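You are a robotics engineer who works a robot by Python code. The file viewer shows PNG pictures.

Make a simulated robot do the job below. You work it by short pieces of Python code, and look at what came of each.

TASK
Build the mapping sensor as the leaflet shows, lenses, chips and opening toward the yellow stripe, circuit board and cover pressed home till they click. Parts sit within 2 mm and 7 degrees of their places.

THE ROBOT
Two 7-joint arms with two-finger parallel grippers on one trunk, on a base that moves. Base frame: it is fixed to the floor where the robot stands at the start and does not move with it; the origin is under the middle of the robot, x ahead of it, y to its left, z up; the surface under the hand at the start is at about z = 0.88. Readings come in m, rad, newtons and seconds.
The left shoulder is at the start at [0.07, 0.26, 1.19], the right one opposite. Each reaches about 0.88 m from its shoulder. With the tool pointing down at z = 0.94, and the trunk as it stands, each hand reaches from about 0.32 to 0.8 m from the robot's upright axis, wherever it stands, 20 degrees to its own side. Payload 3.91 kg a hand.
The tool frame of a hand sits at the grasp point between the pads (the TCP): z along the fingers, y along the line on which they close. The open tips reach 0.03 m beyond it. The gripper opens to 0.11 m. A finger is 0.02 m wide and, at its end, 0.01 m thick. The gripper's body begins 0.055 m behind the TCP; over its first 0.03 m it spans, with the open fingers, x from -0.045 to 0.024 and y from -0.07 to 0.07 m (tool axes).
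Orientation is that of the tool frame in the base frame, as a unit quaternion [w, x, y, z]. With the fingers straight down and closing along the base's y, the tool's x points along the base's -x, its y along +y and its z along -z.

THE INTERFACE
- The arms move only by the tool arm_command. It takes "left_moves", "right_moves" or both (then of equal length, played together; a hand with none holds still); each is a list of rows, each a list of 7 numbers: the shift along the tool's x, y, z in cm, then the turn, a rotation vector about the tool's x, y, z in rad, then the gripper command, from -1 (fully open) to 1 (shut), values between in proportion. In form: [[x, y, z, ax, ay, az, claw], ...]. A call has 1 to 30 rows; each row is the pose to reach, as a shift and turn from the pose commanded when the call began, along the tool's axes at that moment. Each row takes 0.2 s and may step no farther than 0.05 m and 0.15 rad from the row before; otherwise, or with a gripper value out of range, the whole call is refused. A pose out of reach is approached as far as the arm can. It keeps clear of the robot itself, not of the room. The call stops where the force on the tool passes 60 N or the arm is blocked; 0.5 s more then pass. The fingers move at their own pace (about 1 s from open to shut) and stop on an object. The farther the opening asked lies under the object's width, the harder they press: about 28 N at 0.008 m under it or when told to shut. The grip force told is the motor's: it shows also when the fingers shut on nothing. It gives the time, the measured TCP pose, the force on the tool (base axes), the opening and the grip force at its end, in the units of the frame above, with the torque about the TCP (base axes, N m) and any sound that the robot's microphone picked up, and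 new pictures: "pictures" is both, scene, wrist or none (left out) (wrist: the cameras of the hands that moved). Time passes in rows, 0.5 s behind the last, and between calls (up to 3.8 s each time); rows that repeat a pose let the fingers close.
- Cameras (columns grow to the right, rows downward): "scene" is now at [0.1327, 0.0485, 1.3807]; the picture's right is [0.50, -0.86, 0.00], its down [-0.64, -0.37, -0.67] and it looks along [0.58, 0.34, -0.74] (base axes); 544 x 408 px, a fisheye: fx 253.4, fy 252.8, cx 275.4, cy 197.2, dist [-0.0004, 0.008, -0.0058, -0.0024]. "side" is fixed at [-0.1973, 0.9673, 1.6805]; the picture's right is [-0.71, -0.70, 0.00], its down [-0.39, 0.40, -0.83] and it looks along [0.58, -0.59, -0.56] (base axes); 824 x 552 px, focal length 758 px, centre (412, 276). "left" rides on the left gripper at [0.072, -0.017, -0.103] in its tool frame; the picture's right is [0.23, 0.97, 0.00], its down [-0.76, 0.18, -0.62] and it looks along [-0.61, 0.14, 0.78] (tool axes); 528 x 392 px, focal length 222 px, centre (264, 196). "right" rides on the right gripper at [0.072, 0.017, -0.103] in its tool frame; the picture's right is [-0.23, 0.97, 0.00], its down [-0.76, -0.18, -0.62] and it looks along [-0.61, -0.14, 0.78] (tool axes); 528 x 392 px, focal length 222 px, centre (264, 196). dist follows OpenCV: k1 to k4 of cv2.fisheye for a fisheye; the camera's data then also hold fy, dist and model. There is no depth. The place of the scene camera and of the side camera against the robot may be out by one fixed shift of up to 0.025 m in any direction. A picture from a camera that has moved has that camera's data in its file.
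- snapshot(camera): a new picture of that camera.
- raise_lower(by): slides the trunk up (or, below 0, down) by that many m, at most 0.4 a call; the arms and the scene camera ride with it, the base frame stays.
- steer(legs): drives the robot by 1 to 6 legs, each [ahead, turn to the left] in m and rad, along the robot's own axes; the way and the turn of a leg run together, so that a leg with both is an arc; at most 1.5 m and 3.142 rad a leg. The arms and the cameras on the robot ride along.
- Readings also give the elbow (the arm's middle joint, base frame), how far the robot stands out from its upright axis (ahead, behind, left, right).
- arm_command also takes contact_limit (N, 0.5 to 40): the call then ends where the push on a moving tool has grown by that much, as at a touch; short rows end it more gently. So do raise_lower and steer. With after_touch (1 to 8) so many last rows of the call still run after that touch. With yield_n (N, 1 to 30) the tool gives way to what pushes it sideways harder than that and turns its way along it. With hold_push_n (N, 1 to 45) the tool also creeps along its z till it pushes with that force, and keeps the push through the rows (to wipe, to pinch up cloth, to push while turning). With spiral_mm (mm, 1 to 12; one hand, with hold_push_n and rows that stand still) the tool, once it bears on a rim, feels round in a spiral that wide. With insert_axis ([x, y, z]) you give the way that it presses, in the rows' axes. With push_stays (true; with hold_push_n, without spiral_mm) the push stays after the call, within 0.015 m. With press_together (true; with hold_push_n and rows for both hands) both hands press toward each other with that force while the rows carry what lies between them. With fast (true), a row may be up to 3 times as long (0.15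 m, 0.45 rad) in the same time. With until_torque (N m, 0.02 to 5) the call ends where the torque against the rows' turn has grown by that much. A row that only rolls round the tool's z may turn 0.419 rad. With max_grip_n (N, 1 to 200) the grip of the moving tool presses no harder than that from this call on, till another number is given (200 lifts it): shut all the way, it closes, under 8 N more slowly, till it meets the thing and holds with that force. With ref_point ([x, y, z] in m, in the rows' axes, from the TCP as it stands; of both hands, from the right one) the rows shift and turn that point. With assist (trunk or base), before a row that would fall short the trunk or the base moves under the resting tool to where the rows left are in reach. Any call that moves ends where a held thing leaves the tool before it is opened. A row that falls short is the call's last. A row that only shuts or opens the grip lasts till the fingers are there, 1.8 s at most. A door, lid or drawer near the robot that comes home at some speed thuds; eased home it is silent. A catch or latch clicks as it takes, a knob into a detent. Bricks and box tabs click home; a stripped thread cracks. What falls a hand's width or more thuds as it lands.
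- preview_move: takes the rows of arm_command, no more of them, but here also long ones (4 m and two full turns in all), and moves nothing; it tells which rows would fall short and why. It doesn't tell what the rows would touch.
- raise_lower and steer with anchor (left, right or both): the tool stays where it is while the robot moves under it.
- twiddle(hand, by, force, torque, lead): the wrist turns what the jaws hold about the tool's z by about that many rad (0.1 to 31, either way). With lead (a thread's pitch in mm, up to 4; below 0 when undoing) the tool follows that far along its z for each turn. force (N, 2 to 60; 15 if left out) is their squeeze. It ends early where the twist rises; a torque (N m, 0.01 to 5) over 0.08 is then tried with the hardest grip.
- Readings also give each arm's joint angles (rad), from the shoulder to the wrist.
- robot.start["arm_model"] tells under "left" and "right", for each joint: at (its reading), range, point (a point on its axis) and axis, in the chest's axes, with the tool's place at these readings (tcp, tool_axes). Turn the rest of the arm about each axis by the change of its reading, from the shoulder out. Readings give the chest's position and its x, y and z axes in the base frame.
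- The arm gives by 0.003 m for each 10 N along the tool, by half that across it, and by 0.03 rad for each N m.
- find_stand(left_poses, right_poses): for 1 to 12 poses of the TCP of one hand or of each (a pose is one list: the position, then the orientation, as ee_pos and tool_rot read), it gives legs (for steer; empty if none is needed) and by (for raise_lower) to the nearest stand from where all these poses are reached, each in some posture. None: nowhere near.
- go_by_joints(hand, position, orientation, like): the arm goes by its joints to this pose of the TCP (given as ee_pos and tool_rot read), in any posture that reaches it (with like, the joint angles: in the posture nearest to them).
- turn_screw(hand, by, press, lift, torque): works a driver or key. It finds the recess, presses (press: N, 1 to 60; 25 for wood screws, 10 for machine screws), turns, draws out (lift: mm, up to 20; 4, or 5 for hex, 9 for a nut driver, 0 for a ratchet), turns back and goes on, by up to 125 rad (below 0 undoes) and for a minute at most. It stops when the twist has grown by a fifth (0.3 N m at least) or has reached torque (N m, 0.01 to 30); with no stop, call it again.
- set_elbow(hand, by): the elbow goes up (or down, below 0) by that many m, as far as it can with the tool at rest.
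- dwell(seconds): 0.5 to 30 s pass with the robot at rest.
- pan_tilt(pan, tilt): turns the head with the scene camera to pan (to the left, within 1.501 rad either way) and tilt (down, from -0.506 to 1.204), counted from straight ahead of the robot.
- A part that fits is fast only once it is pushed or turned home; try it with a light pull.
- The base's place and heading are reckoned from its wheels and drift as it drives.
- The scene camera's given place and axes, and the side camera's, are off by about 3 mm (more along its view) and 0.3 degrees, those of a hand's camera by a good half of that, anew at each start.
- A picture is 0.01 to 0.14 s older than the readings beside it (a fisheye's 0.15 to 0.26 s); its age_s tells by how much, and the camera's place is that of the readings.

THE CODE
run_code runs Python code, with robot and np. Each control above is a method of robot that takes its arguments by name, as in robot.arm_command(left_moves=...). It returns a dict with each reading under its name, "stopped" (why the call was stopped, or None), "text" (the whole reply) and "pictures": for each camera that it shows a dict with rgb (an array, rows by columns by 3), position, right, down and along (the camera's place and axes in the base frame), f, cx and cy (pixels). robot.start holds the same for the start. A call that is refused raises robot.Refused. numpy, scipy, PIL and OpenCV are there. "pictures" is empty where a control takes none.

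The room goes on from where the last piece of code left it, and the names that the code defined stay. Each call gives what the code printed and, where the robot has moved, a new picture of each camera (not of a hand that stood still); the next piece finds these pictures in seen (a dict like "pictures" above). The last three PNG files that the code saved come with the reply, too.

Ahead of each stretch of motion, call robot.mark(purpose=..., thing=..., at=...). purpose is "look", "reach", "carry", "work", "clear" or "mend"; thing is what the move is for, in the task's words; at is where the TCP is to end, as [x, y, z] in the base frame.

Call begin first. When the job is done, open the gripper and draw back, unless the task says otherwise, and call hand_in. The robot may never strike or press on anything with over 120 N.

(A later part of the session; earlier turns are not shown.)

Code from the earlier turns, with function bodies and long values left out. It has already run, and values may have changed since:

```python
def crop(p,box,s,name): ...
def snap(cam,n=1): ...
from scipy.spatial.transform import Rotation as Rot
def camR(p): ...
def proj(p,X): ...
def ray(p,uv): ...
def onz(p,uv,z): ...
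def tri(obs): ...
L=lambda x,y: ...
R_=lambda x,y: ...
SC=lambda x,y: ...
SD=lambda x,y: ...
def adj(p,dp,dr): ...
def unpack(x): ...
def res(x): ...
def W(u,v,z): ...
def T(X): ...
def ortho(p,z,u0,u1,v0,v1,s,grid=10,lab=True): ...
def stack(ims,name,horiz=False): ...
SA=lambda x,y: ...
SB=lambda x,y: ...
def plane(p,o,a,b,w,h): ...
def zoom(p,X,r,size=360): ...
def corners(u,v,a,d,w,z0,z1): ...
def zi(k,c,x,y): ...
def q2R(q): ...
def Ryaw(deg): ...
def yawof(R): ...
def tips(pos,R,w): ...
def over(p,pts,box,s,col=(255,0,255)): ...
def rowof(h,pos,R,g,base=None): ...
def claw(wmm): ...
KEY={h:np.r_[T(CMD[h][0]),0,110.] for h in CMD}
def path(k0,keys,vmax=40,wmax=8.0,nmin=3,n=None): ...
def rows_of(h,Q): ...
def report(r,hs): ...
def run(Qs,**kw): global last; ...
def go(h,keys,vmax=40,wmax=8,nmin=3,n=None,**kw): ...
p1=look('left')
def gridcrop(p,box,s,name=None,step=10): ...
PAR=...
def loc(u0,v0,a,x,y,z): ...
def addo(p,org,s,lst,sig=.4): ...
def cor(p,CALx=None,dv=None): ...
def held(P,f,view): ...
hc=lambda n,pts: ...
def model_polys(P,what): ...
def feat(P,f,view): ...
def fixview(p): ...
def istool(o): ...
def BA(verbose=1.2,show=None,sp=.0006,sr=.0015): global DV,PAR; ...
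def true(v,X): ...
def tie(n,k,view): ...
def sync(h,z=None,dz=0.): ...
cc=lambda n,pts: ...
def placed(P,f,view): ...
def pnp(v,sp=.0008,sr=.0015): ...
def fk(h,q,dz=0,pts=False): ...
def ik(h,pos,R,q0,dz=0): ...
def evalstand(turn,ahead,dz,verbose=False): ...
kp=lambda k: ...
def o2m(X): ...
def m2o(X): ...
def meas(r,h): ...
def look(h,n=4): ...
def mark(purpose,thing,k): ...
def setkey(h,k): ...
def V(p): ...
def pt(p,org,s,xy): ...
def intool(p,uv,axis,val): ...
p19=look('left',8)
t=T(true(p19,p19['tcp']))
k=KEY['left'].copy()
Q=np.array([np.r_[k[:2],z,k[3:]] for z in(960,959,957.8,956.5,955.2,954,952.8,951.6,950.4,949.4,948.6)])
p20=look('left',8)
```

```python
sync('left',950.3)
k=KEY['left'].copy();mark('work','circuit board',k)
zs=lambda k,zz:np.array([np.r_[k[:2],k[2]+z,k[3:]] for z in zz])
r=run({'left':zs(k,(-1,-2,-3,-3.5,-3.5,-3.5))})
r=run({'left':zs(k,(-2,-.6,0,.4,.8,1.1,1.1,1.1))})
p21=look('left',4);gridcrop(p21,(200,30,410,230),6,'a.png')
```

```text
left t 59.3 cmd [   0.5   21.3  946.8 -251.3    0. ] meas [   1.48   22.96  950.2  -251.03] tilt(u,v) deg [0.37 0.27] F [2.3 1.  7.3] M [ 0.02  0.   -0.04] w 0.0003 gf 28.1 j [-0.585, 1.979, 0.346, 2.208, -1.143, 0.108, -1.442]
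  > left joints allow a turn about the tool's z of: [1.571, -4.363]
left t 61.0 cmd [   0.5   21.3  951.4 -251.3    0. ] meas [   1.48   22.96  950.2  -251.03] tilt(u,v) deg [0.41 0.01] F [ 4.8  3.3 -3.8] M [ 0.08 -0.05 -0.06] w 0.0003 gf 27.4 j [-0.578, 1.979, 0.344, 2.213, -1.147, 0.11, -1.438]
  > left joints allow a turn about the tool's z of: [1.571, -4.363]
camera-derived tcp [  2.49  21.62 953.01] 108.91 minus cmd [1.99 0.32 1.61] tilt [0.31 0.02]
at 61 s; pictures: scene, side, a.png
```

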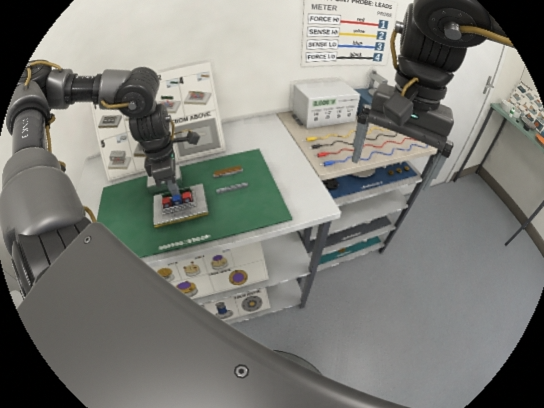

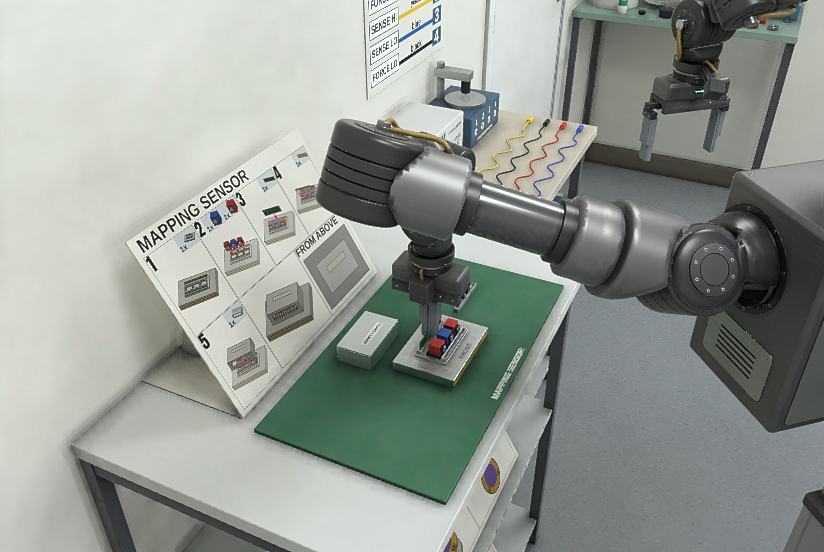

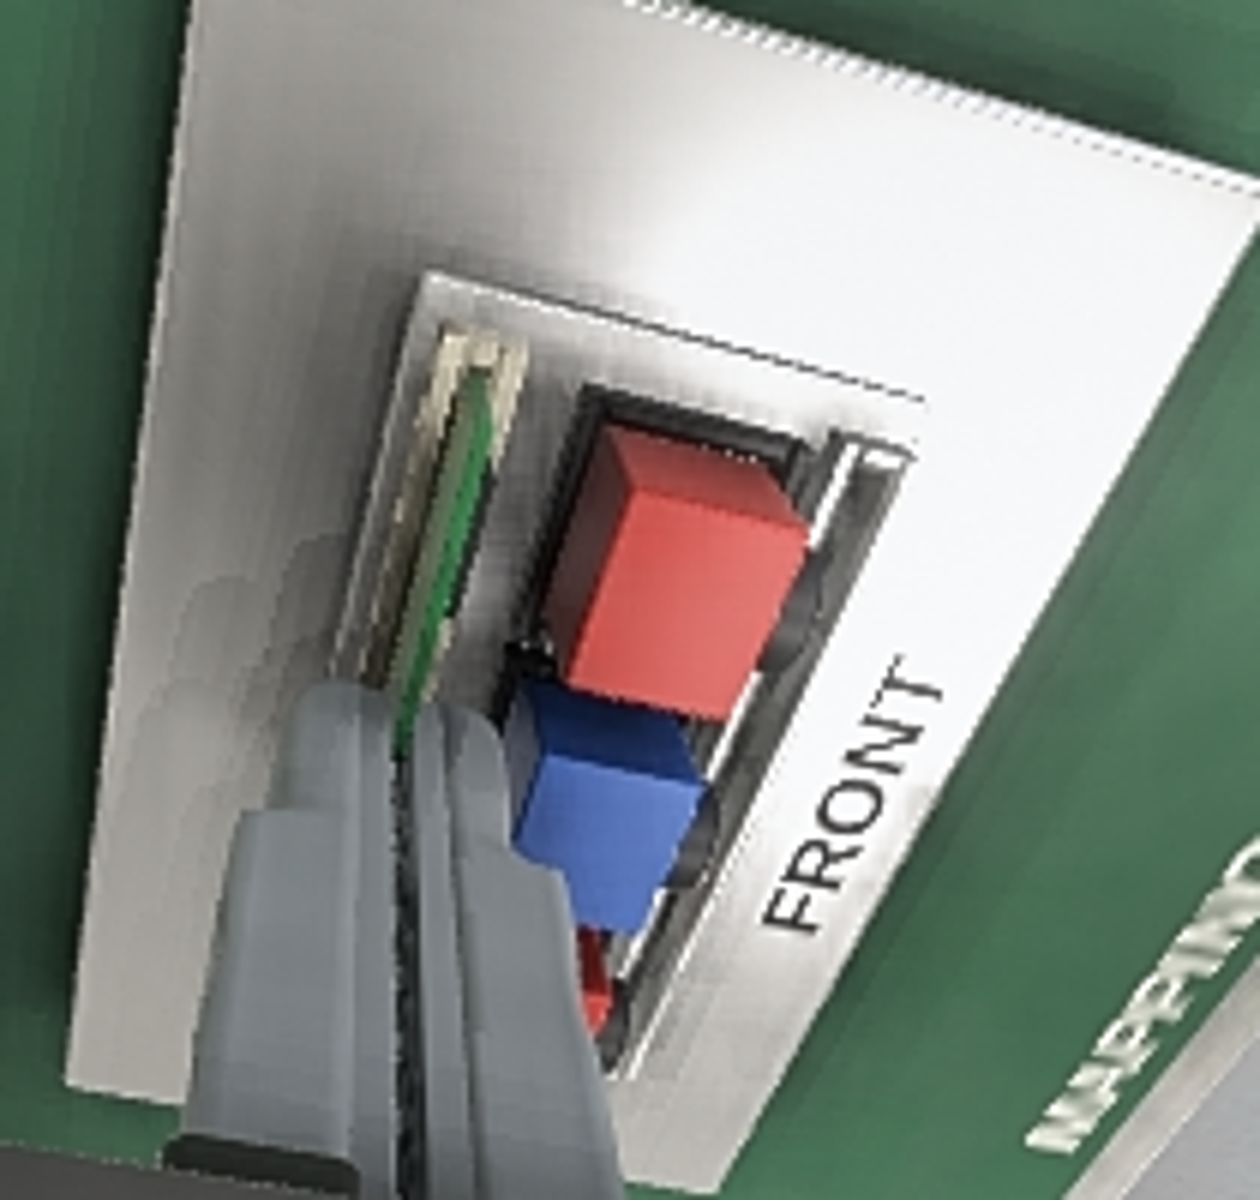

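```python
k=KEY['left'].copy();k[0]+=.5;k[1]+=.8;k[2]=950.4;k1=k.copy();k[4]=4
mark('clear','circuit board',(k[0],k[1],975))
r=run({'left':np.array([k1,k,k])})
mark('reach','orange filter',(152,83.7,927))
r=go('left',[(k[0],k[1],970,k[3],4),(25,30,988,-238,25),(138,78,975,-170,88),(151.8,84,952,-161.2,94)],vmax=32)
p22=look('left',8);gridcrop(p22,(150,70,390,230),5.5,'a.png')
stack([ortho(V(p22),909.5,100,205,70,100,12,5),ortho(V(p22),895.4,100,205,70,100,12,5)],'b.png')
gridcrop(snap('side',4),(400,300,490,375),12,'c.png')
```

```text
left t 62.2 cmd [   1.    22.1  950.4 -251.3    4. ] meas [   0.62   23.88  952.2  -251.12] tilt(u,v) deg [0.25 0.04] F [ 0.1  0.4 -0.4] M [-0.01 -0.01  0.01] w 0.0031 gf 0.1 j [-0.579, 1.979, 0.344, 2.211, -1.145, 0.112, -1.44]
  > left joints allow a turn about the tool's z of: [1.571, -4.363]
left t 65.9 cmd [ 151.8   84.   952.  -161.2   94. ] meas [ 151.75   86.21  953.1  -161.25] tilt(u,v) deg [-0.09  0.13] F [-0.3  0.3  0. ] M [ 0.   -0.02  0.03] w 0.0943 gf 0.0 j [-0.984, 2.363, 0.625, 1.752, -1.002, 0.307, 0.145]
  > left joints allow a turn about the tool's z of: [3.142, -2.793]
camera-derived tcp [152.49  84.94 954.84] -161.23 minus cmd [0.69 0.94 2.84] tilt [0.05 0.14]
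at 66 s; pictures: scene, left, side, a.png, b.png, c.png
```

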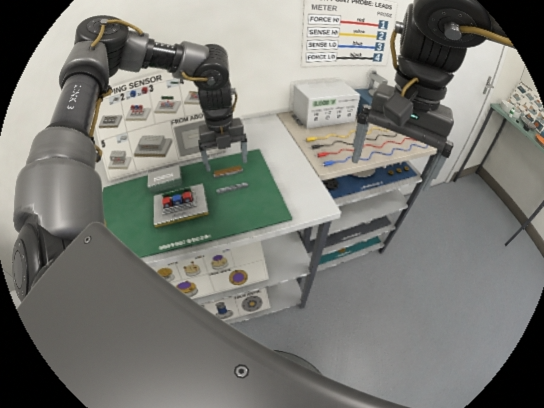

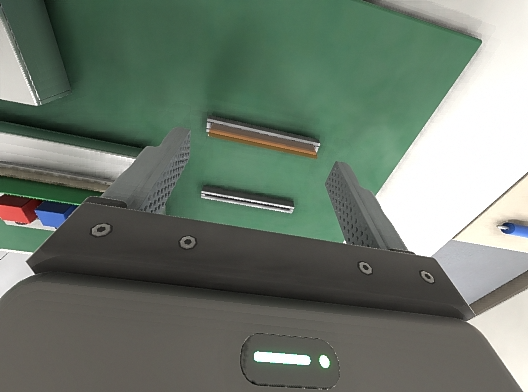

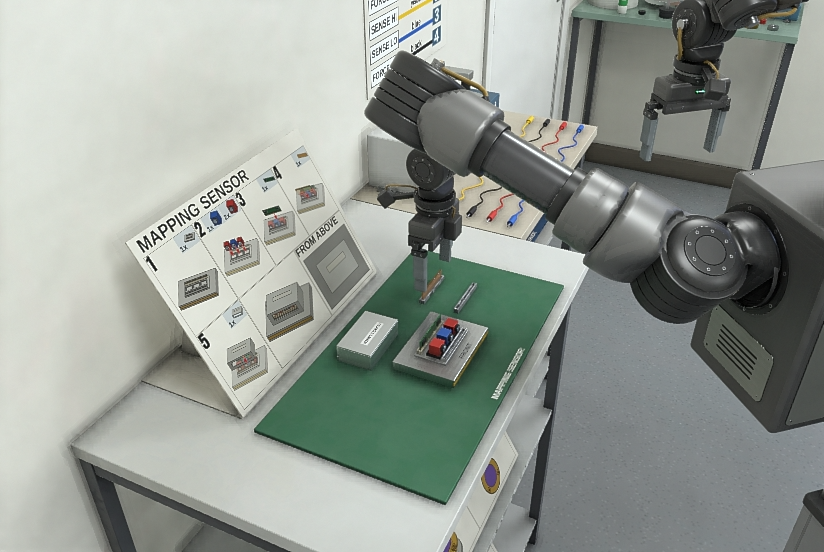

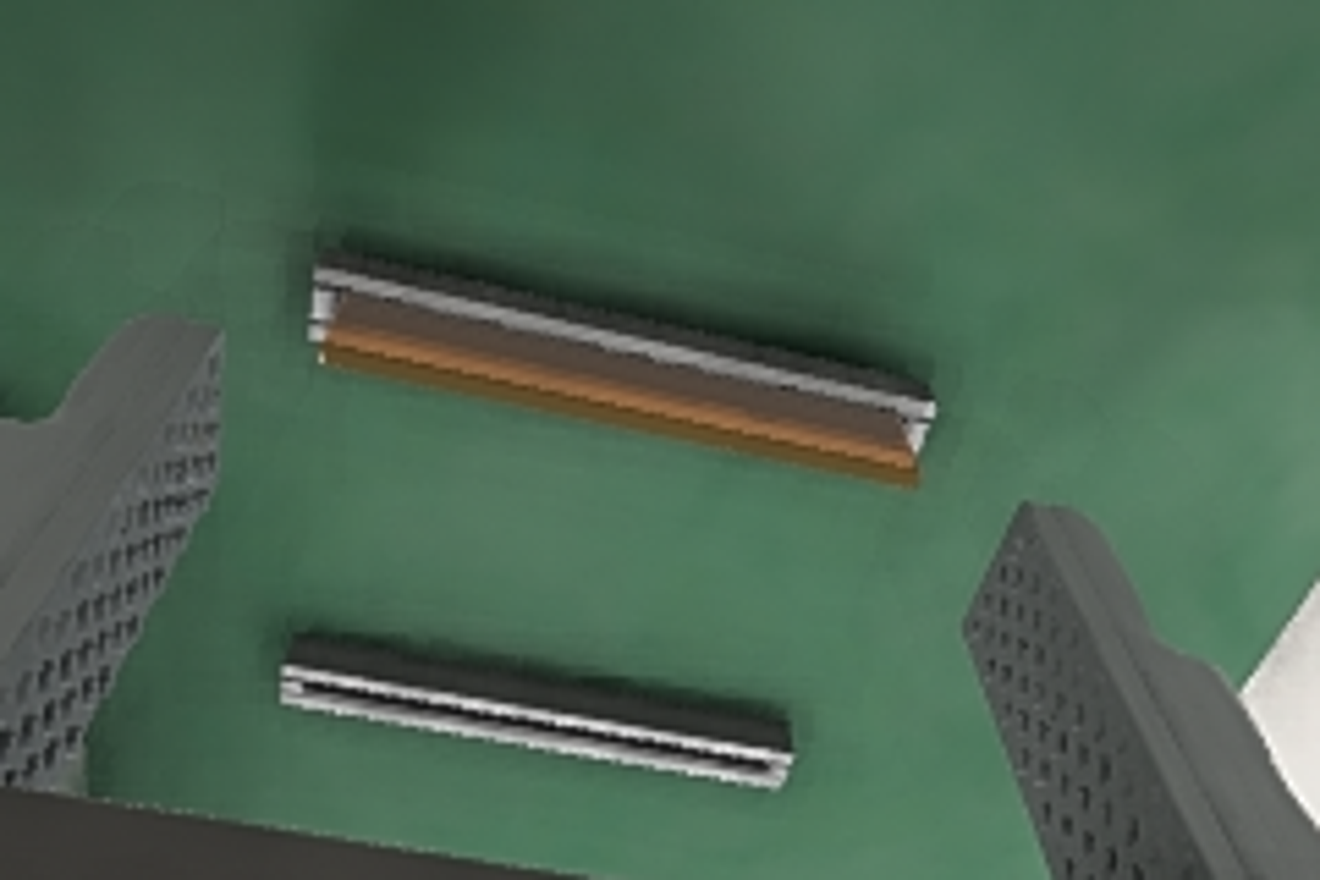

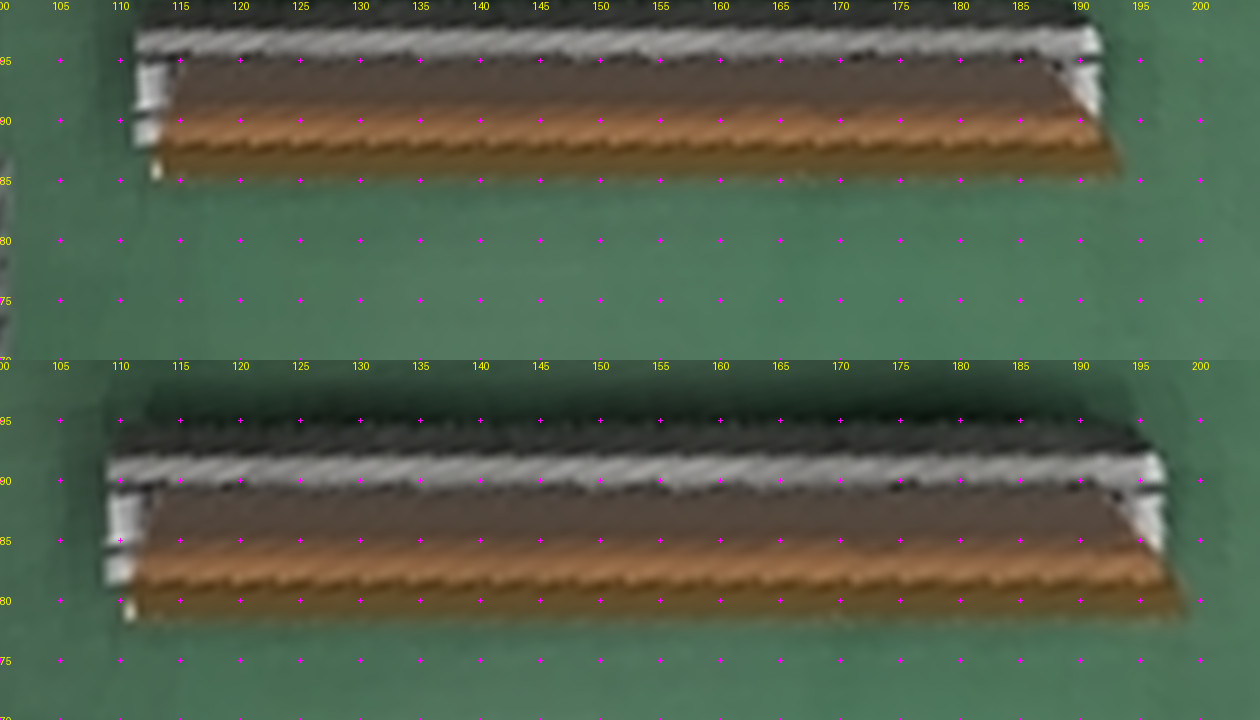

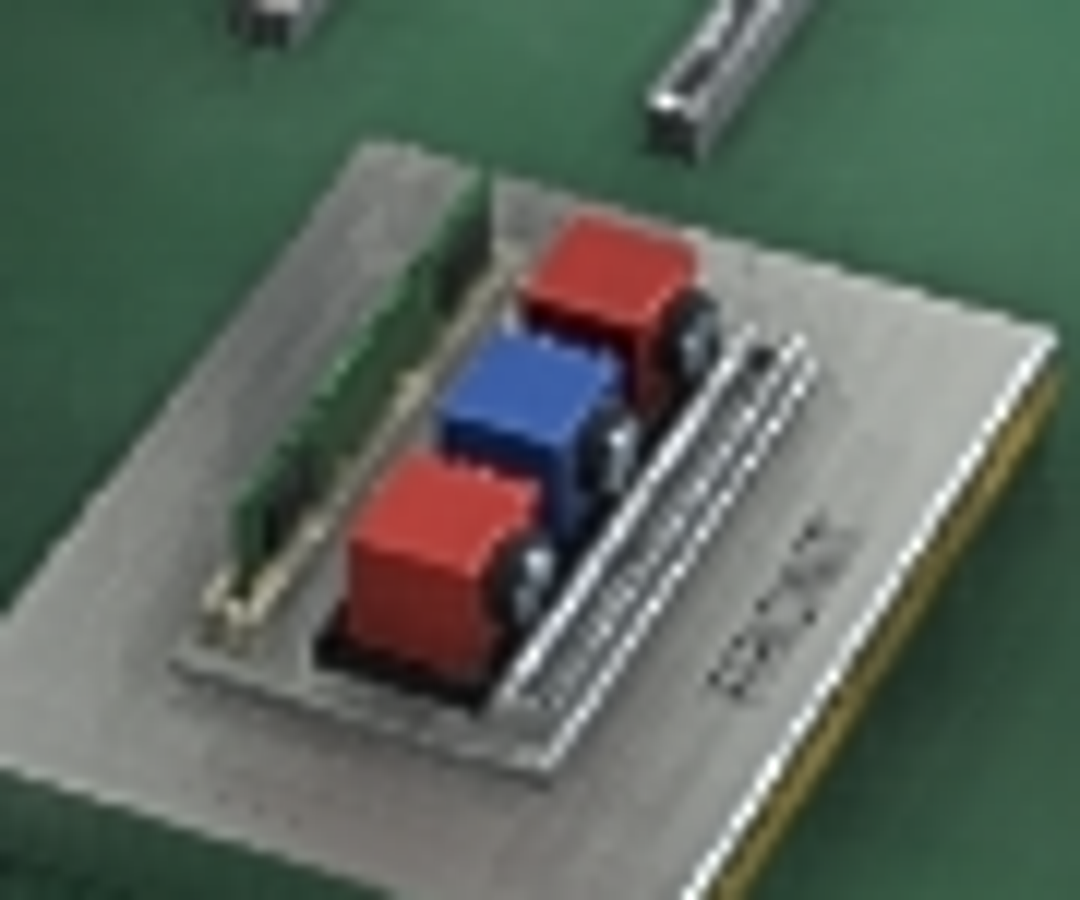

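```python
k=KEY['left'].copy();k[:3]+=[0.55,-1.5,-27.2];k[4]=88
Q=path(KEY['left'],[k],vmax=9);k2=k.copy();k2[4]=66
r=run({'left':np.vstack([Q,k,k2,k2])},max_grip_n=14)
p23=look('left',8);gridcrop(p23,(150,70,390,230),5.5,'a.png')
stack([ortho(V(p23),909.5,100,205,70,100,12,5),ortho(V(p23),895.4,100,205,70,100,12,5)],'b.png')
```

```text
left t 68.4 cmd [ 152.4   82.5  924.8 -161.2   66. ] meas [ 152.26   83.93  926.1  -161.37] tilt(u,v) deg [0. 0.] F [0.3 0.9 0.9] M [-0.   -0.03  0.  ] w 0.0794 gf 13.0 j [-1.044, 2.365, 0.62, 1.742, -0.956, 0.271, 0.15]
  > left joints allow a turn about the tool's z of: [3.142, -2.793]
camera-derived tcp [153.18  82.61 927.63] -161.3 minus cmd [0.83 0.11 2.83] tilt [0.16 0.01]
at 68 s; pictures: scene, left, side, a.png, b.png
```

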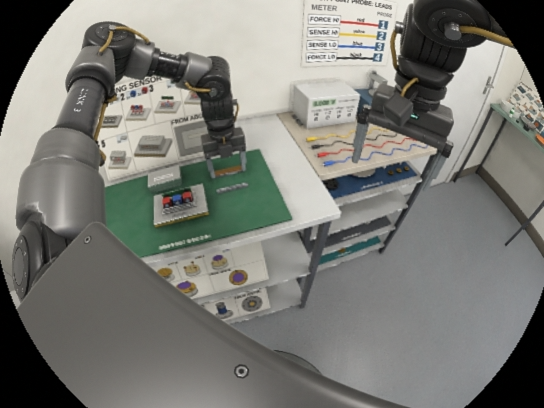

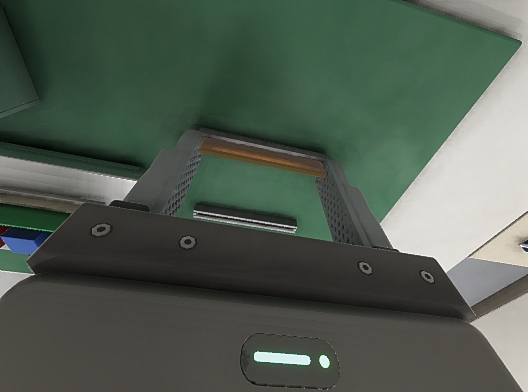

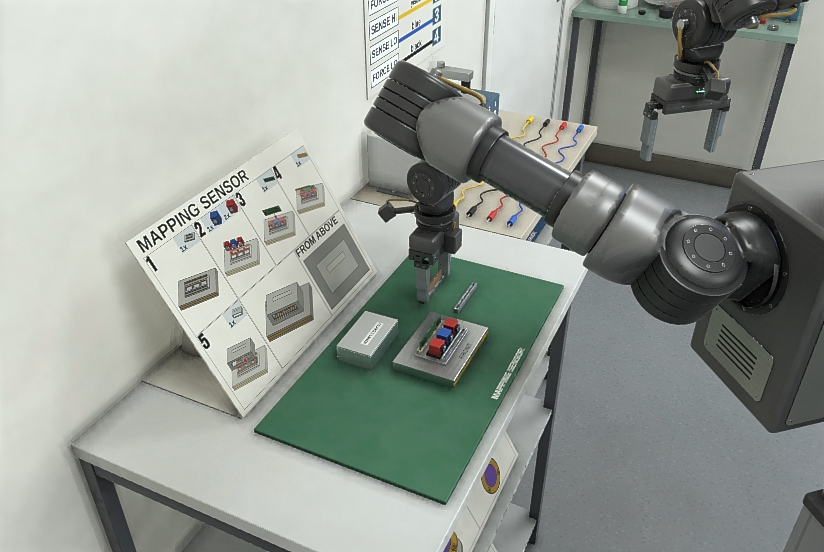

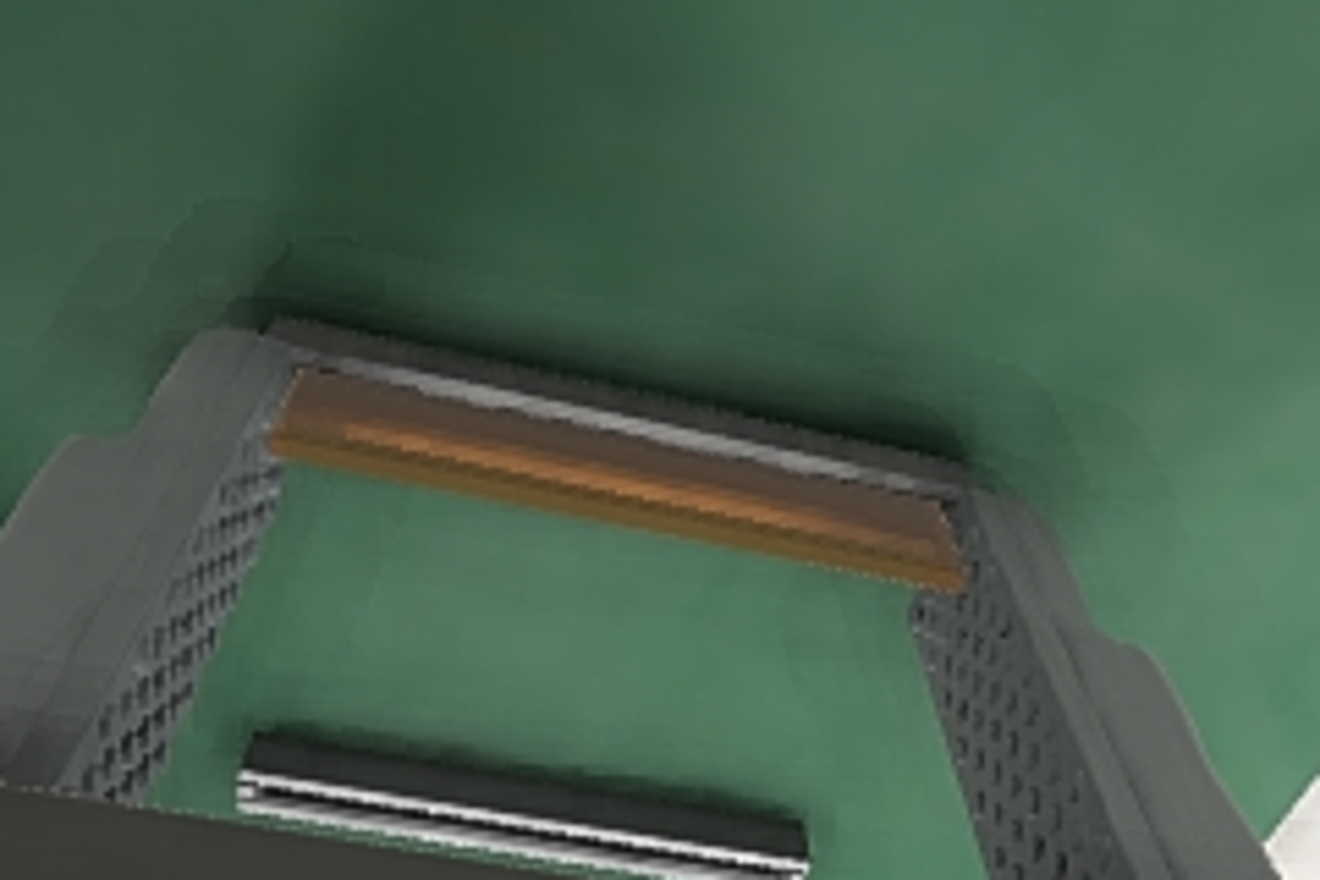

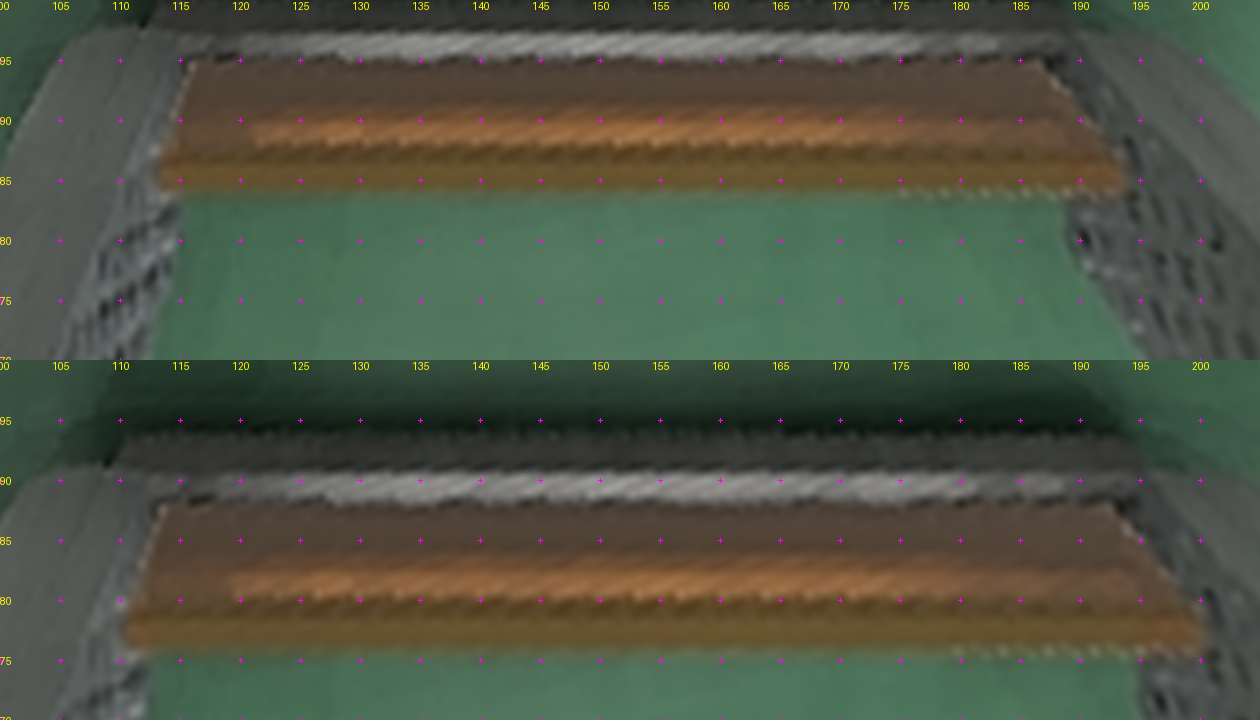

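```python
mark('carry','orange filter',(1.6,-22.9,949))
k=KEY['left'].copy()
r=go('left',[(k[0],k[1],944,k[3],66),(135,66,978,k[3],66),(16,-17,983,k[3],66),(2,-23,970,k[3],66),(1.6,-22.9,956.5,-161.2,66)],vmax=28)
p24=look('left',8);gridcrop(p24,(150,10,420,230),5,'a.png')
gridcrop(snap('side',6),(400,300,490,375),12,'c.png')
```

```text
left t 71.8 cmd [   1.6  -22.9  956.5 -161.2   66. ] meas [   0.28  -21.35  958.5  -161.37] tilt(u,v) deg [0. 0.] F [-0.4  0.1 -0.1] M [-0.03  0.02 -0.04] w 0.0794 gf 12.6 j [-0.597, 1.962, 0.442, 2.384, -1.206, 0.082, 0.302]
  > left joints allow a turn about the tool's z of: [3.316, -2.618]
camera-derived tcp [  2.8  -22.87 959.48] -161.24 minus cmd [1.2  0.03 2.98] tilt [0.06 0.03]
at 72 s; pictures: scene, left, side, a.png, c.png
```

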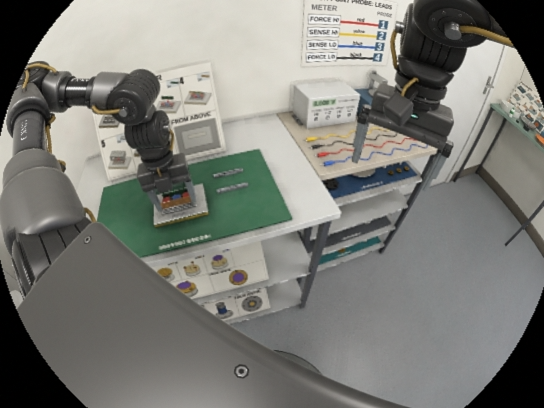

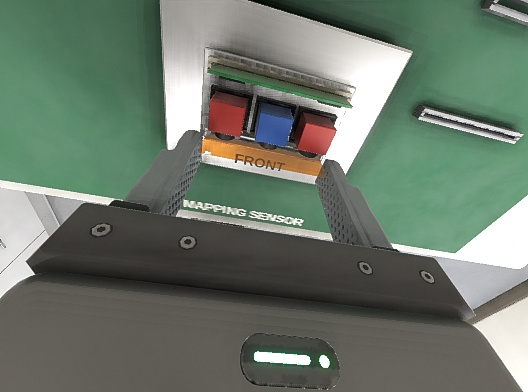

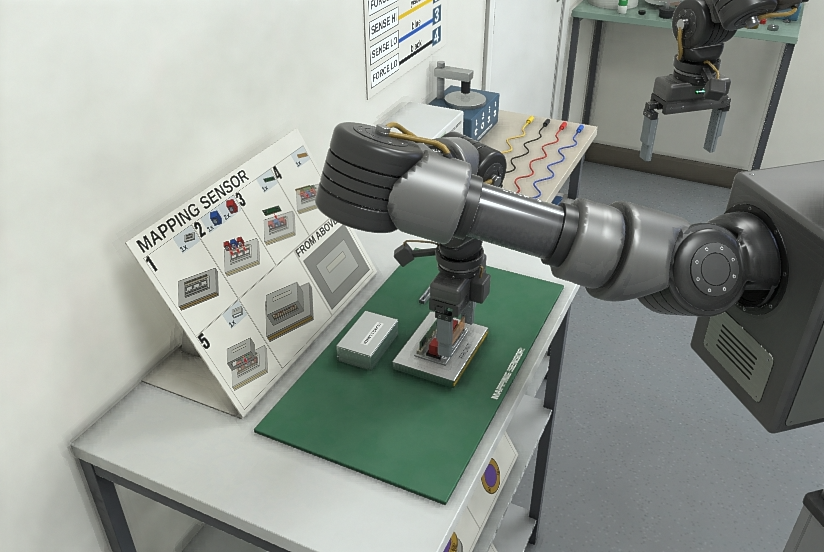

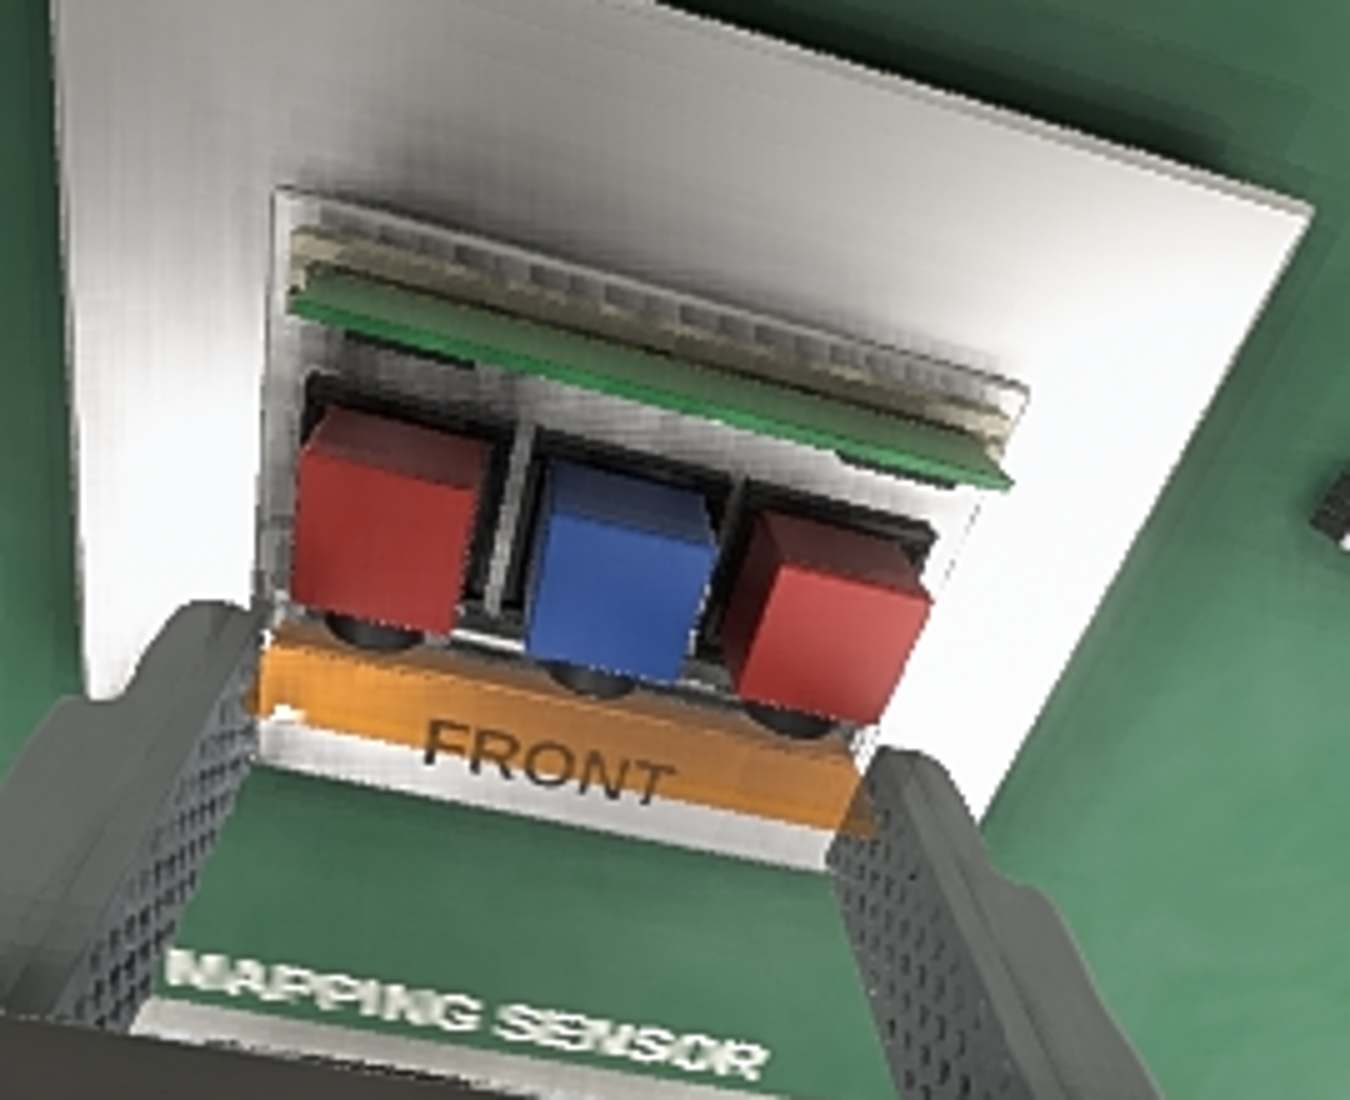

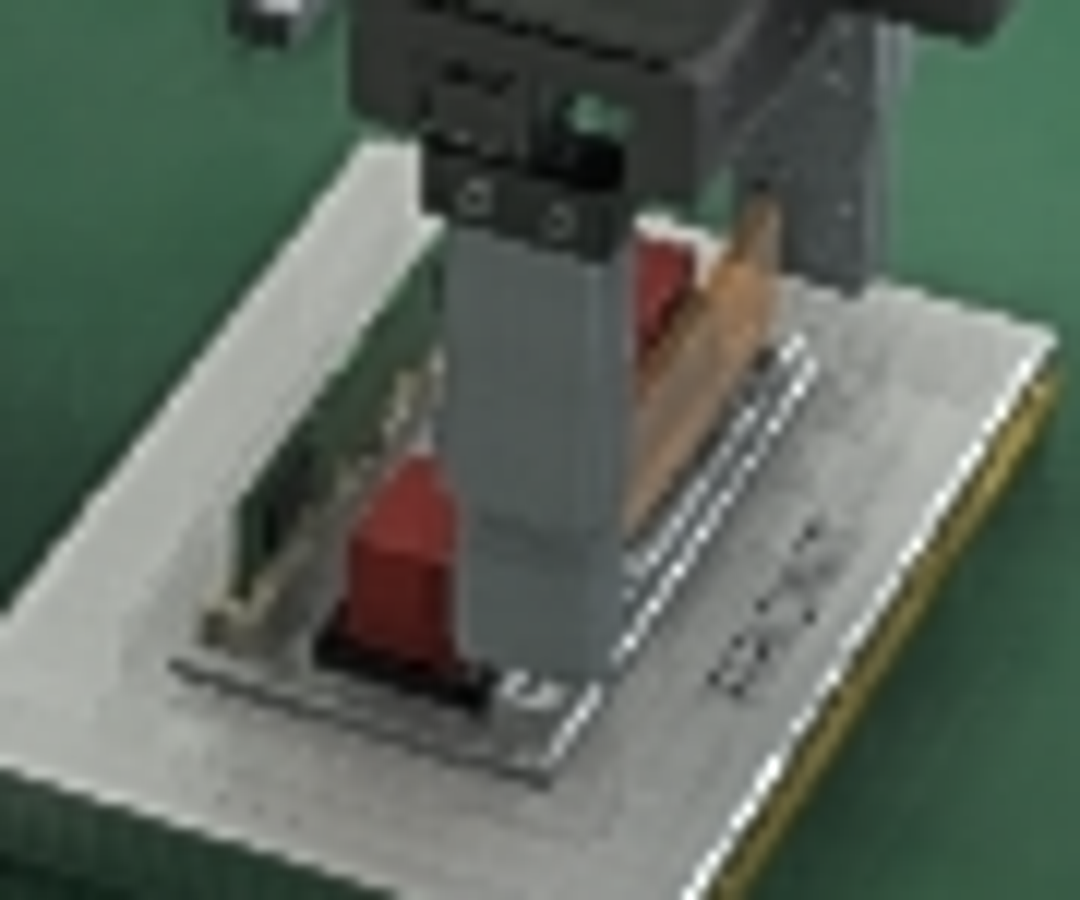

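```python
PAR.update(qUu=2.5,qUv=-2,qUa=-90,qUz=910.5)
pq=lambda n,pts:[(('put',)+c+(1,n),q) for c,q in zip([(-1,-1),(-1,1),(1,1),(1,-1)],pts) if q]
addo(p24,(150,10),5,[(('pl',1,1),(1314,208)),(('base',-1,1,1),(275,193)),(('base',1,1,1),(1030,391)),(('pko',-1,1,0,-1),(309,369)),(('pko',-1,1,0,0),(534,424)),(('pko',-1,1,0,1),(746,476)),(('pko',1,1,0,1),(931,521))]
 +pq('qA',[(299,451),(477,491),(452,633),(292,602)])+pq('qB',[(777,565),(934,601),(877,724),(736,696)])+pq('qU',[(546,509),(717,546),(678,682),(524,652)]))
addo(p19,(200,30),6,pq('qU',[None,(530,709),(685,745),(625,887)]))
BA(show=('q','p','f','s','b'),verbose=2)
t=T(true(p24,p24['tcp']));print('tcp',t,'slot',PAR['pu'],PAR['pv']+PAR['fv'])
stack([ortho(V(p24),t[2]-18.1,-50,55,-32,-8,12,5),ortho(V(p24),t[2]-39.1,-50,55,-32,-8,12,5),ortho(V(p24),PAR['fz'],-50,55,-32,-8,12,5),ortho(V(p1),PAR['fz'],-50,55,-32,-8,12,5),ortho(V(p19),PAR['fz'],-50,55,-32,-8,12,5)],'a.png')
```

```text
cost 271.8 n 678
pu 2.75(0.2), pv 1.44(0.2), pa 0.05(0.1), phx 71.94(0.1), phy 51.69(0.1), pz 905.79(1.1), bhx 46.75(0.1), bhy 26.55(0.1), bz 910.66(1.1), sv 19.91(0.1), shx 43.49(0.1), shy 3.99(0.1), sz 917.27(1.1), fv -21.45(0.1), fhx 42.65(0.1), fhy 3.88(0.1), fz 915.87(1.1), fx 9.62(0.1), fd 1.00(0.1), fzt 29.82(1.1), fx0 -0.51(0.4), qAu -25.54(0.2), qAv -1.97(0.2), qAa -89.80(0.3), qAz 911.06(1.1), qBu 30.53(0.2), qBv -1.72(0.2), qBa -89.68(0.3), qBz 911.03(1.1), qUu 3.09(0.2), qUv -1.94(0.3), qUa -88.88(0.5), qUz 911.02(1.1)
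{'scene': array([ 0.15, -0.07, -0.33,  0.35,  0.66,  1.18]), 'side': array([ 0.21,  0.27, -0.31, -0.49,  0.4 , -0.49]), 'left': array([ 0.74,  0.23,  1.25, -1.45, -1.13, -1.5 ]), 'right': array([-0.88,  0.79,  0.54, -1.5 , -2.02,  0.84]), 'sh': array([-17.09,  -6.17,   0.41])}
 view 0 left fitted tcp [-219.4    12.23 1212.69] given [-220.23   11.64 1212.28] read [-220.19   14.45 1212.2 ]
 view 3 right fitted tcp [ 242.17  -31.92 1160.34] given [ 241.69  -31.98 1160.2 ] read [ 242.62  -30.5  1160.6 ]
 view 4 left fitted tcp [-146.25   49.71  961.56] given [-146.94   49.61  961.22] read [-147.6    52.06  961.5 ]
 view 5 left fitted tcp [-25.07  -0.76 962.85] given [-25.11  -1.99 962.81] read [-26.05   0.75 961.4 ]
 view 6 left fitted tcp [-145.26   51.77  926.84] given [-145.43   52.34  926.36] read [-145.78   54.93  925.7 ]
 view 7 left fitted tcp [-25.66  -0.46 949.6 ] given [-24.97  -0.51 949.46] read [-27.     0.76 948.9 ]
 view 8 left fitted tcp [-121.73  153.22  957.77] given [-121.48  153.56  958.46] read [-121.81  153.88  956.  ]
 view 9 left fitted tcp [ 30.8   -1.67 958.02] given [ 31.28  -1.17 958.13] read [ 30.68   0.45 956.6 ]
 view 10 left fitted tcp [-122.93  152.82  927.65] given [-122.89  152.29  927.41] read [-122.15  154.42  927.6 ]
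      ('cov', -1, 1, 1) [2.6 1.4]
 view 11 left fitted tcp [ 30.39  -0.53 952.44] given [ 29.34  -0.54 952.27] read [ 30.06   1.72 950.9 ]
 view 12 left fitted tcp [ 34.87 108.22 986.5 ] given [ 35.23 108.95 985.09] read [ 35.18 110.47 984.7 ]
 view 13 left fitted tcp [ 40.16 138.47 957.13] given [ 39.78 138.11 957.17] read [ 40.13 139.62 956.4 ]
 view 14 left fitted tcp [ 42.26 136.74 928.99] given [ 42.78 136.82 929.39] read [ 43.22 137.85 928.5 ]
 view 15 left fitted tcp [  0.38  -3.85 960.09] given [ -0.61  -2.69 960.8 ] read [ -1.35  -1.3  960.  ]
 view 16 left fitted tcp [ -0.36  -3.63 954.06] given [  0.35  -4.13 955.03] read [ -1.92  -1.74 952.8 ]
 view 17 left fitted tcp [  2.64  21.34 962.84] given [  3.05  21.01 963.2 ] read [  2.58  23.75 961.1 ]
 view 18 left fitted tcp [  1.83 -23.06 959.37] given [  2.8  -22.87 959.48] read [  0.28 -21.35 958.5 ]
tcp [  1.8281 -23.0618 959.3716] slot 2.7456636855661887 -20.015308555118708
at 72 s; pictures: a.png
```

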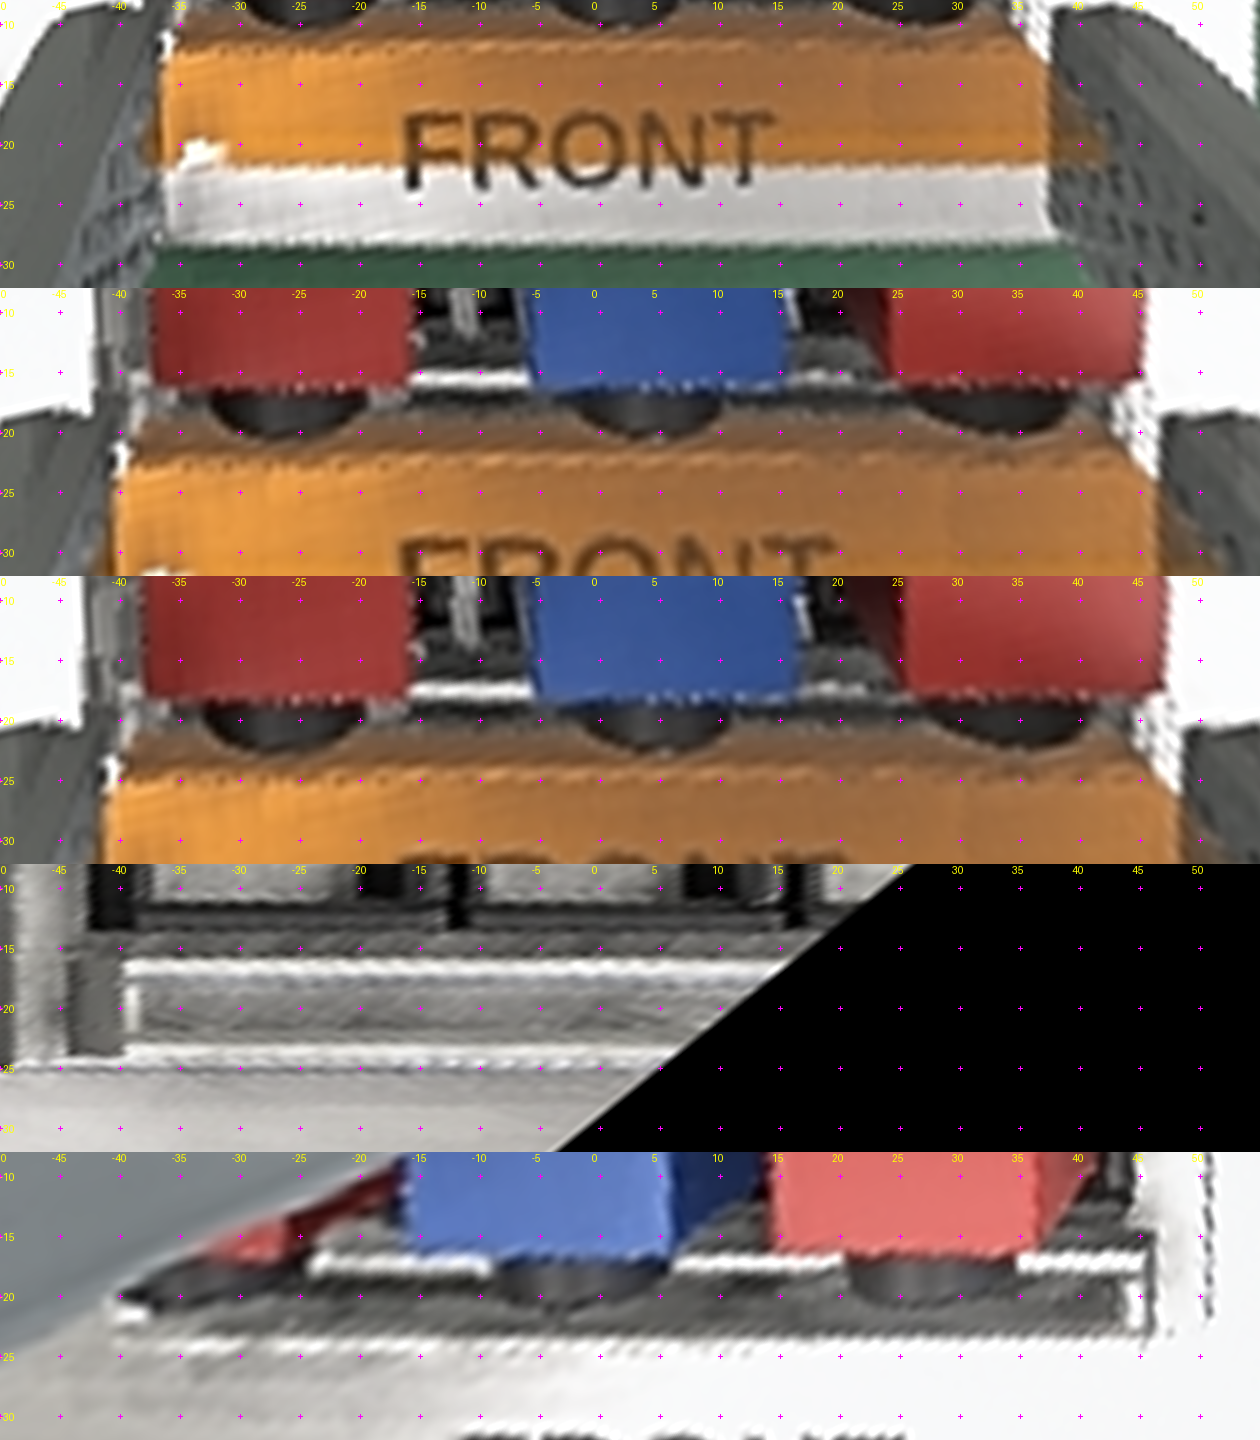

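```python
k=KEY['left'].copy();k[0]+=0.7
Q=zs(k,(-.4,-1.4,-2.7,-4,-5.3,-6.6,-7.8,-9,-10,-10.8))
r=run({'left':Q},contact_limit=4)
p25=look('left',8);gridcrop(p25,(150,10,420,230),5,'a.png')
gridcrop(snap('side',6),(400,300,490,375),12,'c.png')
```

```text
left t 74.2 cmd [   2.3  -22.9  945.7 -161.2   66. ] meas [   1.73  -20.78  949.7  -161.25] tilt(u,v) deg [0.13 0.09] F [0.3 0.1 0.2] M [-0.02 -0.    0.  ] w 0.0794 gf 12.8 j [-0.632, 1.965, 0.438, 2.377, -1.183, 0.054, 0.298]
STOPPED stopped in row 10 (left hand): the force on the tool changed by as much as was asked; the commanded pose now lies on the row's line, as far along as the tool got
  > left joints allow a turn about the tool's z of: [3.316, -2.618]
  > stopped in row 10 (left hand): the force on the tool changed by as much as was asked; the commanded pose now lies on the row's line, as far along as the tool got
camera-derived tcp [  3.12 -23.57 949.31] -161.24 minus cmd [ 0.82 -0.67  3.61] tilt [0.1 0.1]
at 74 s; pictures: scene, left, side, a.png, c.png
```

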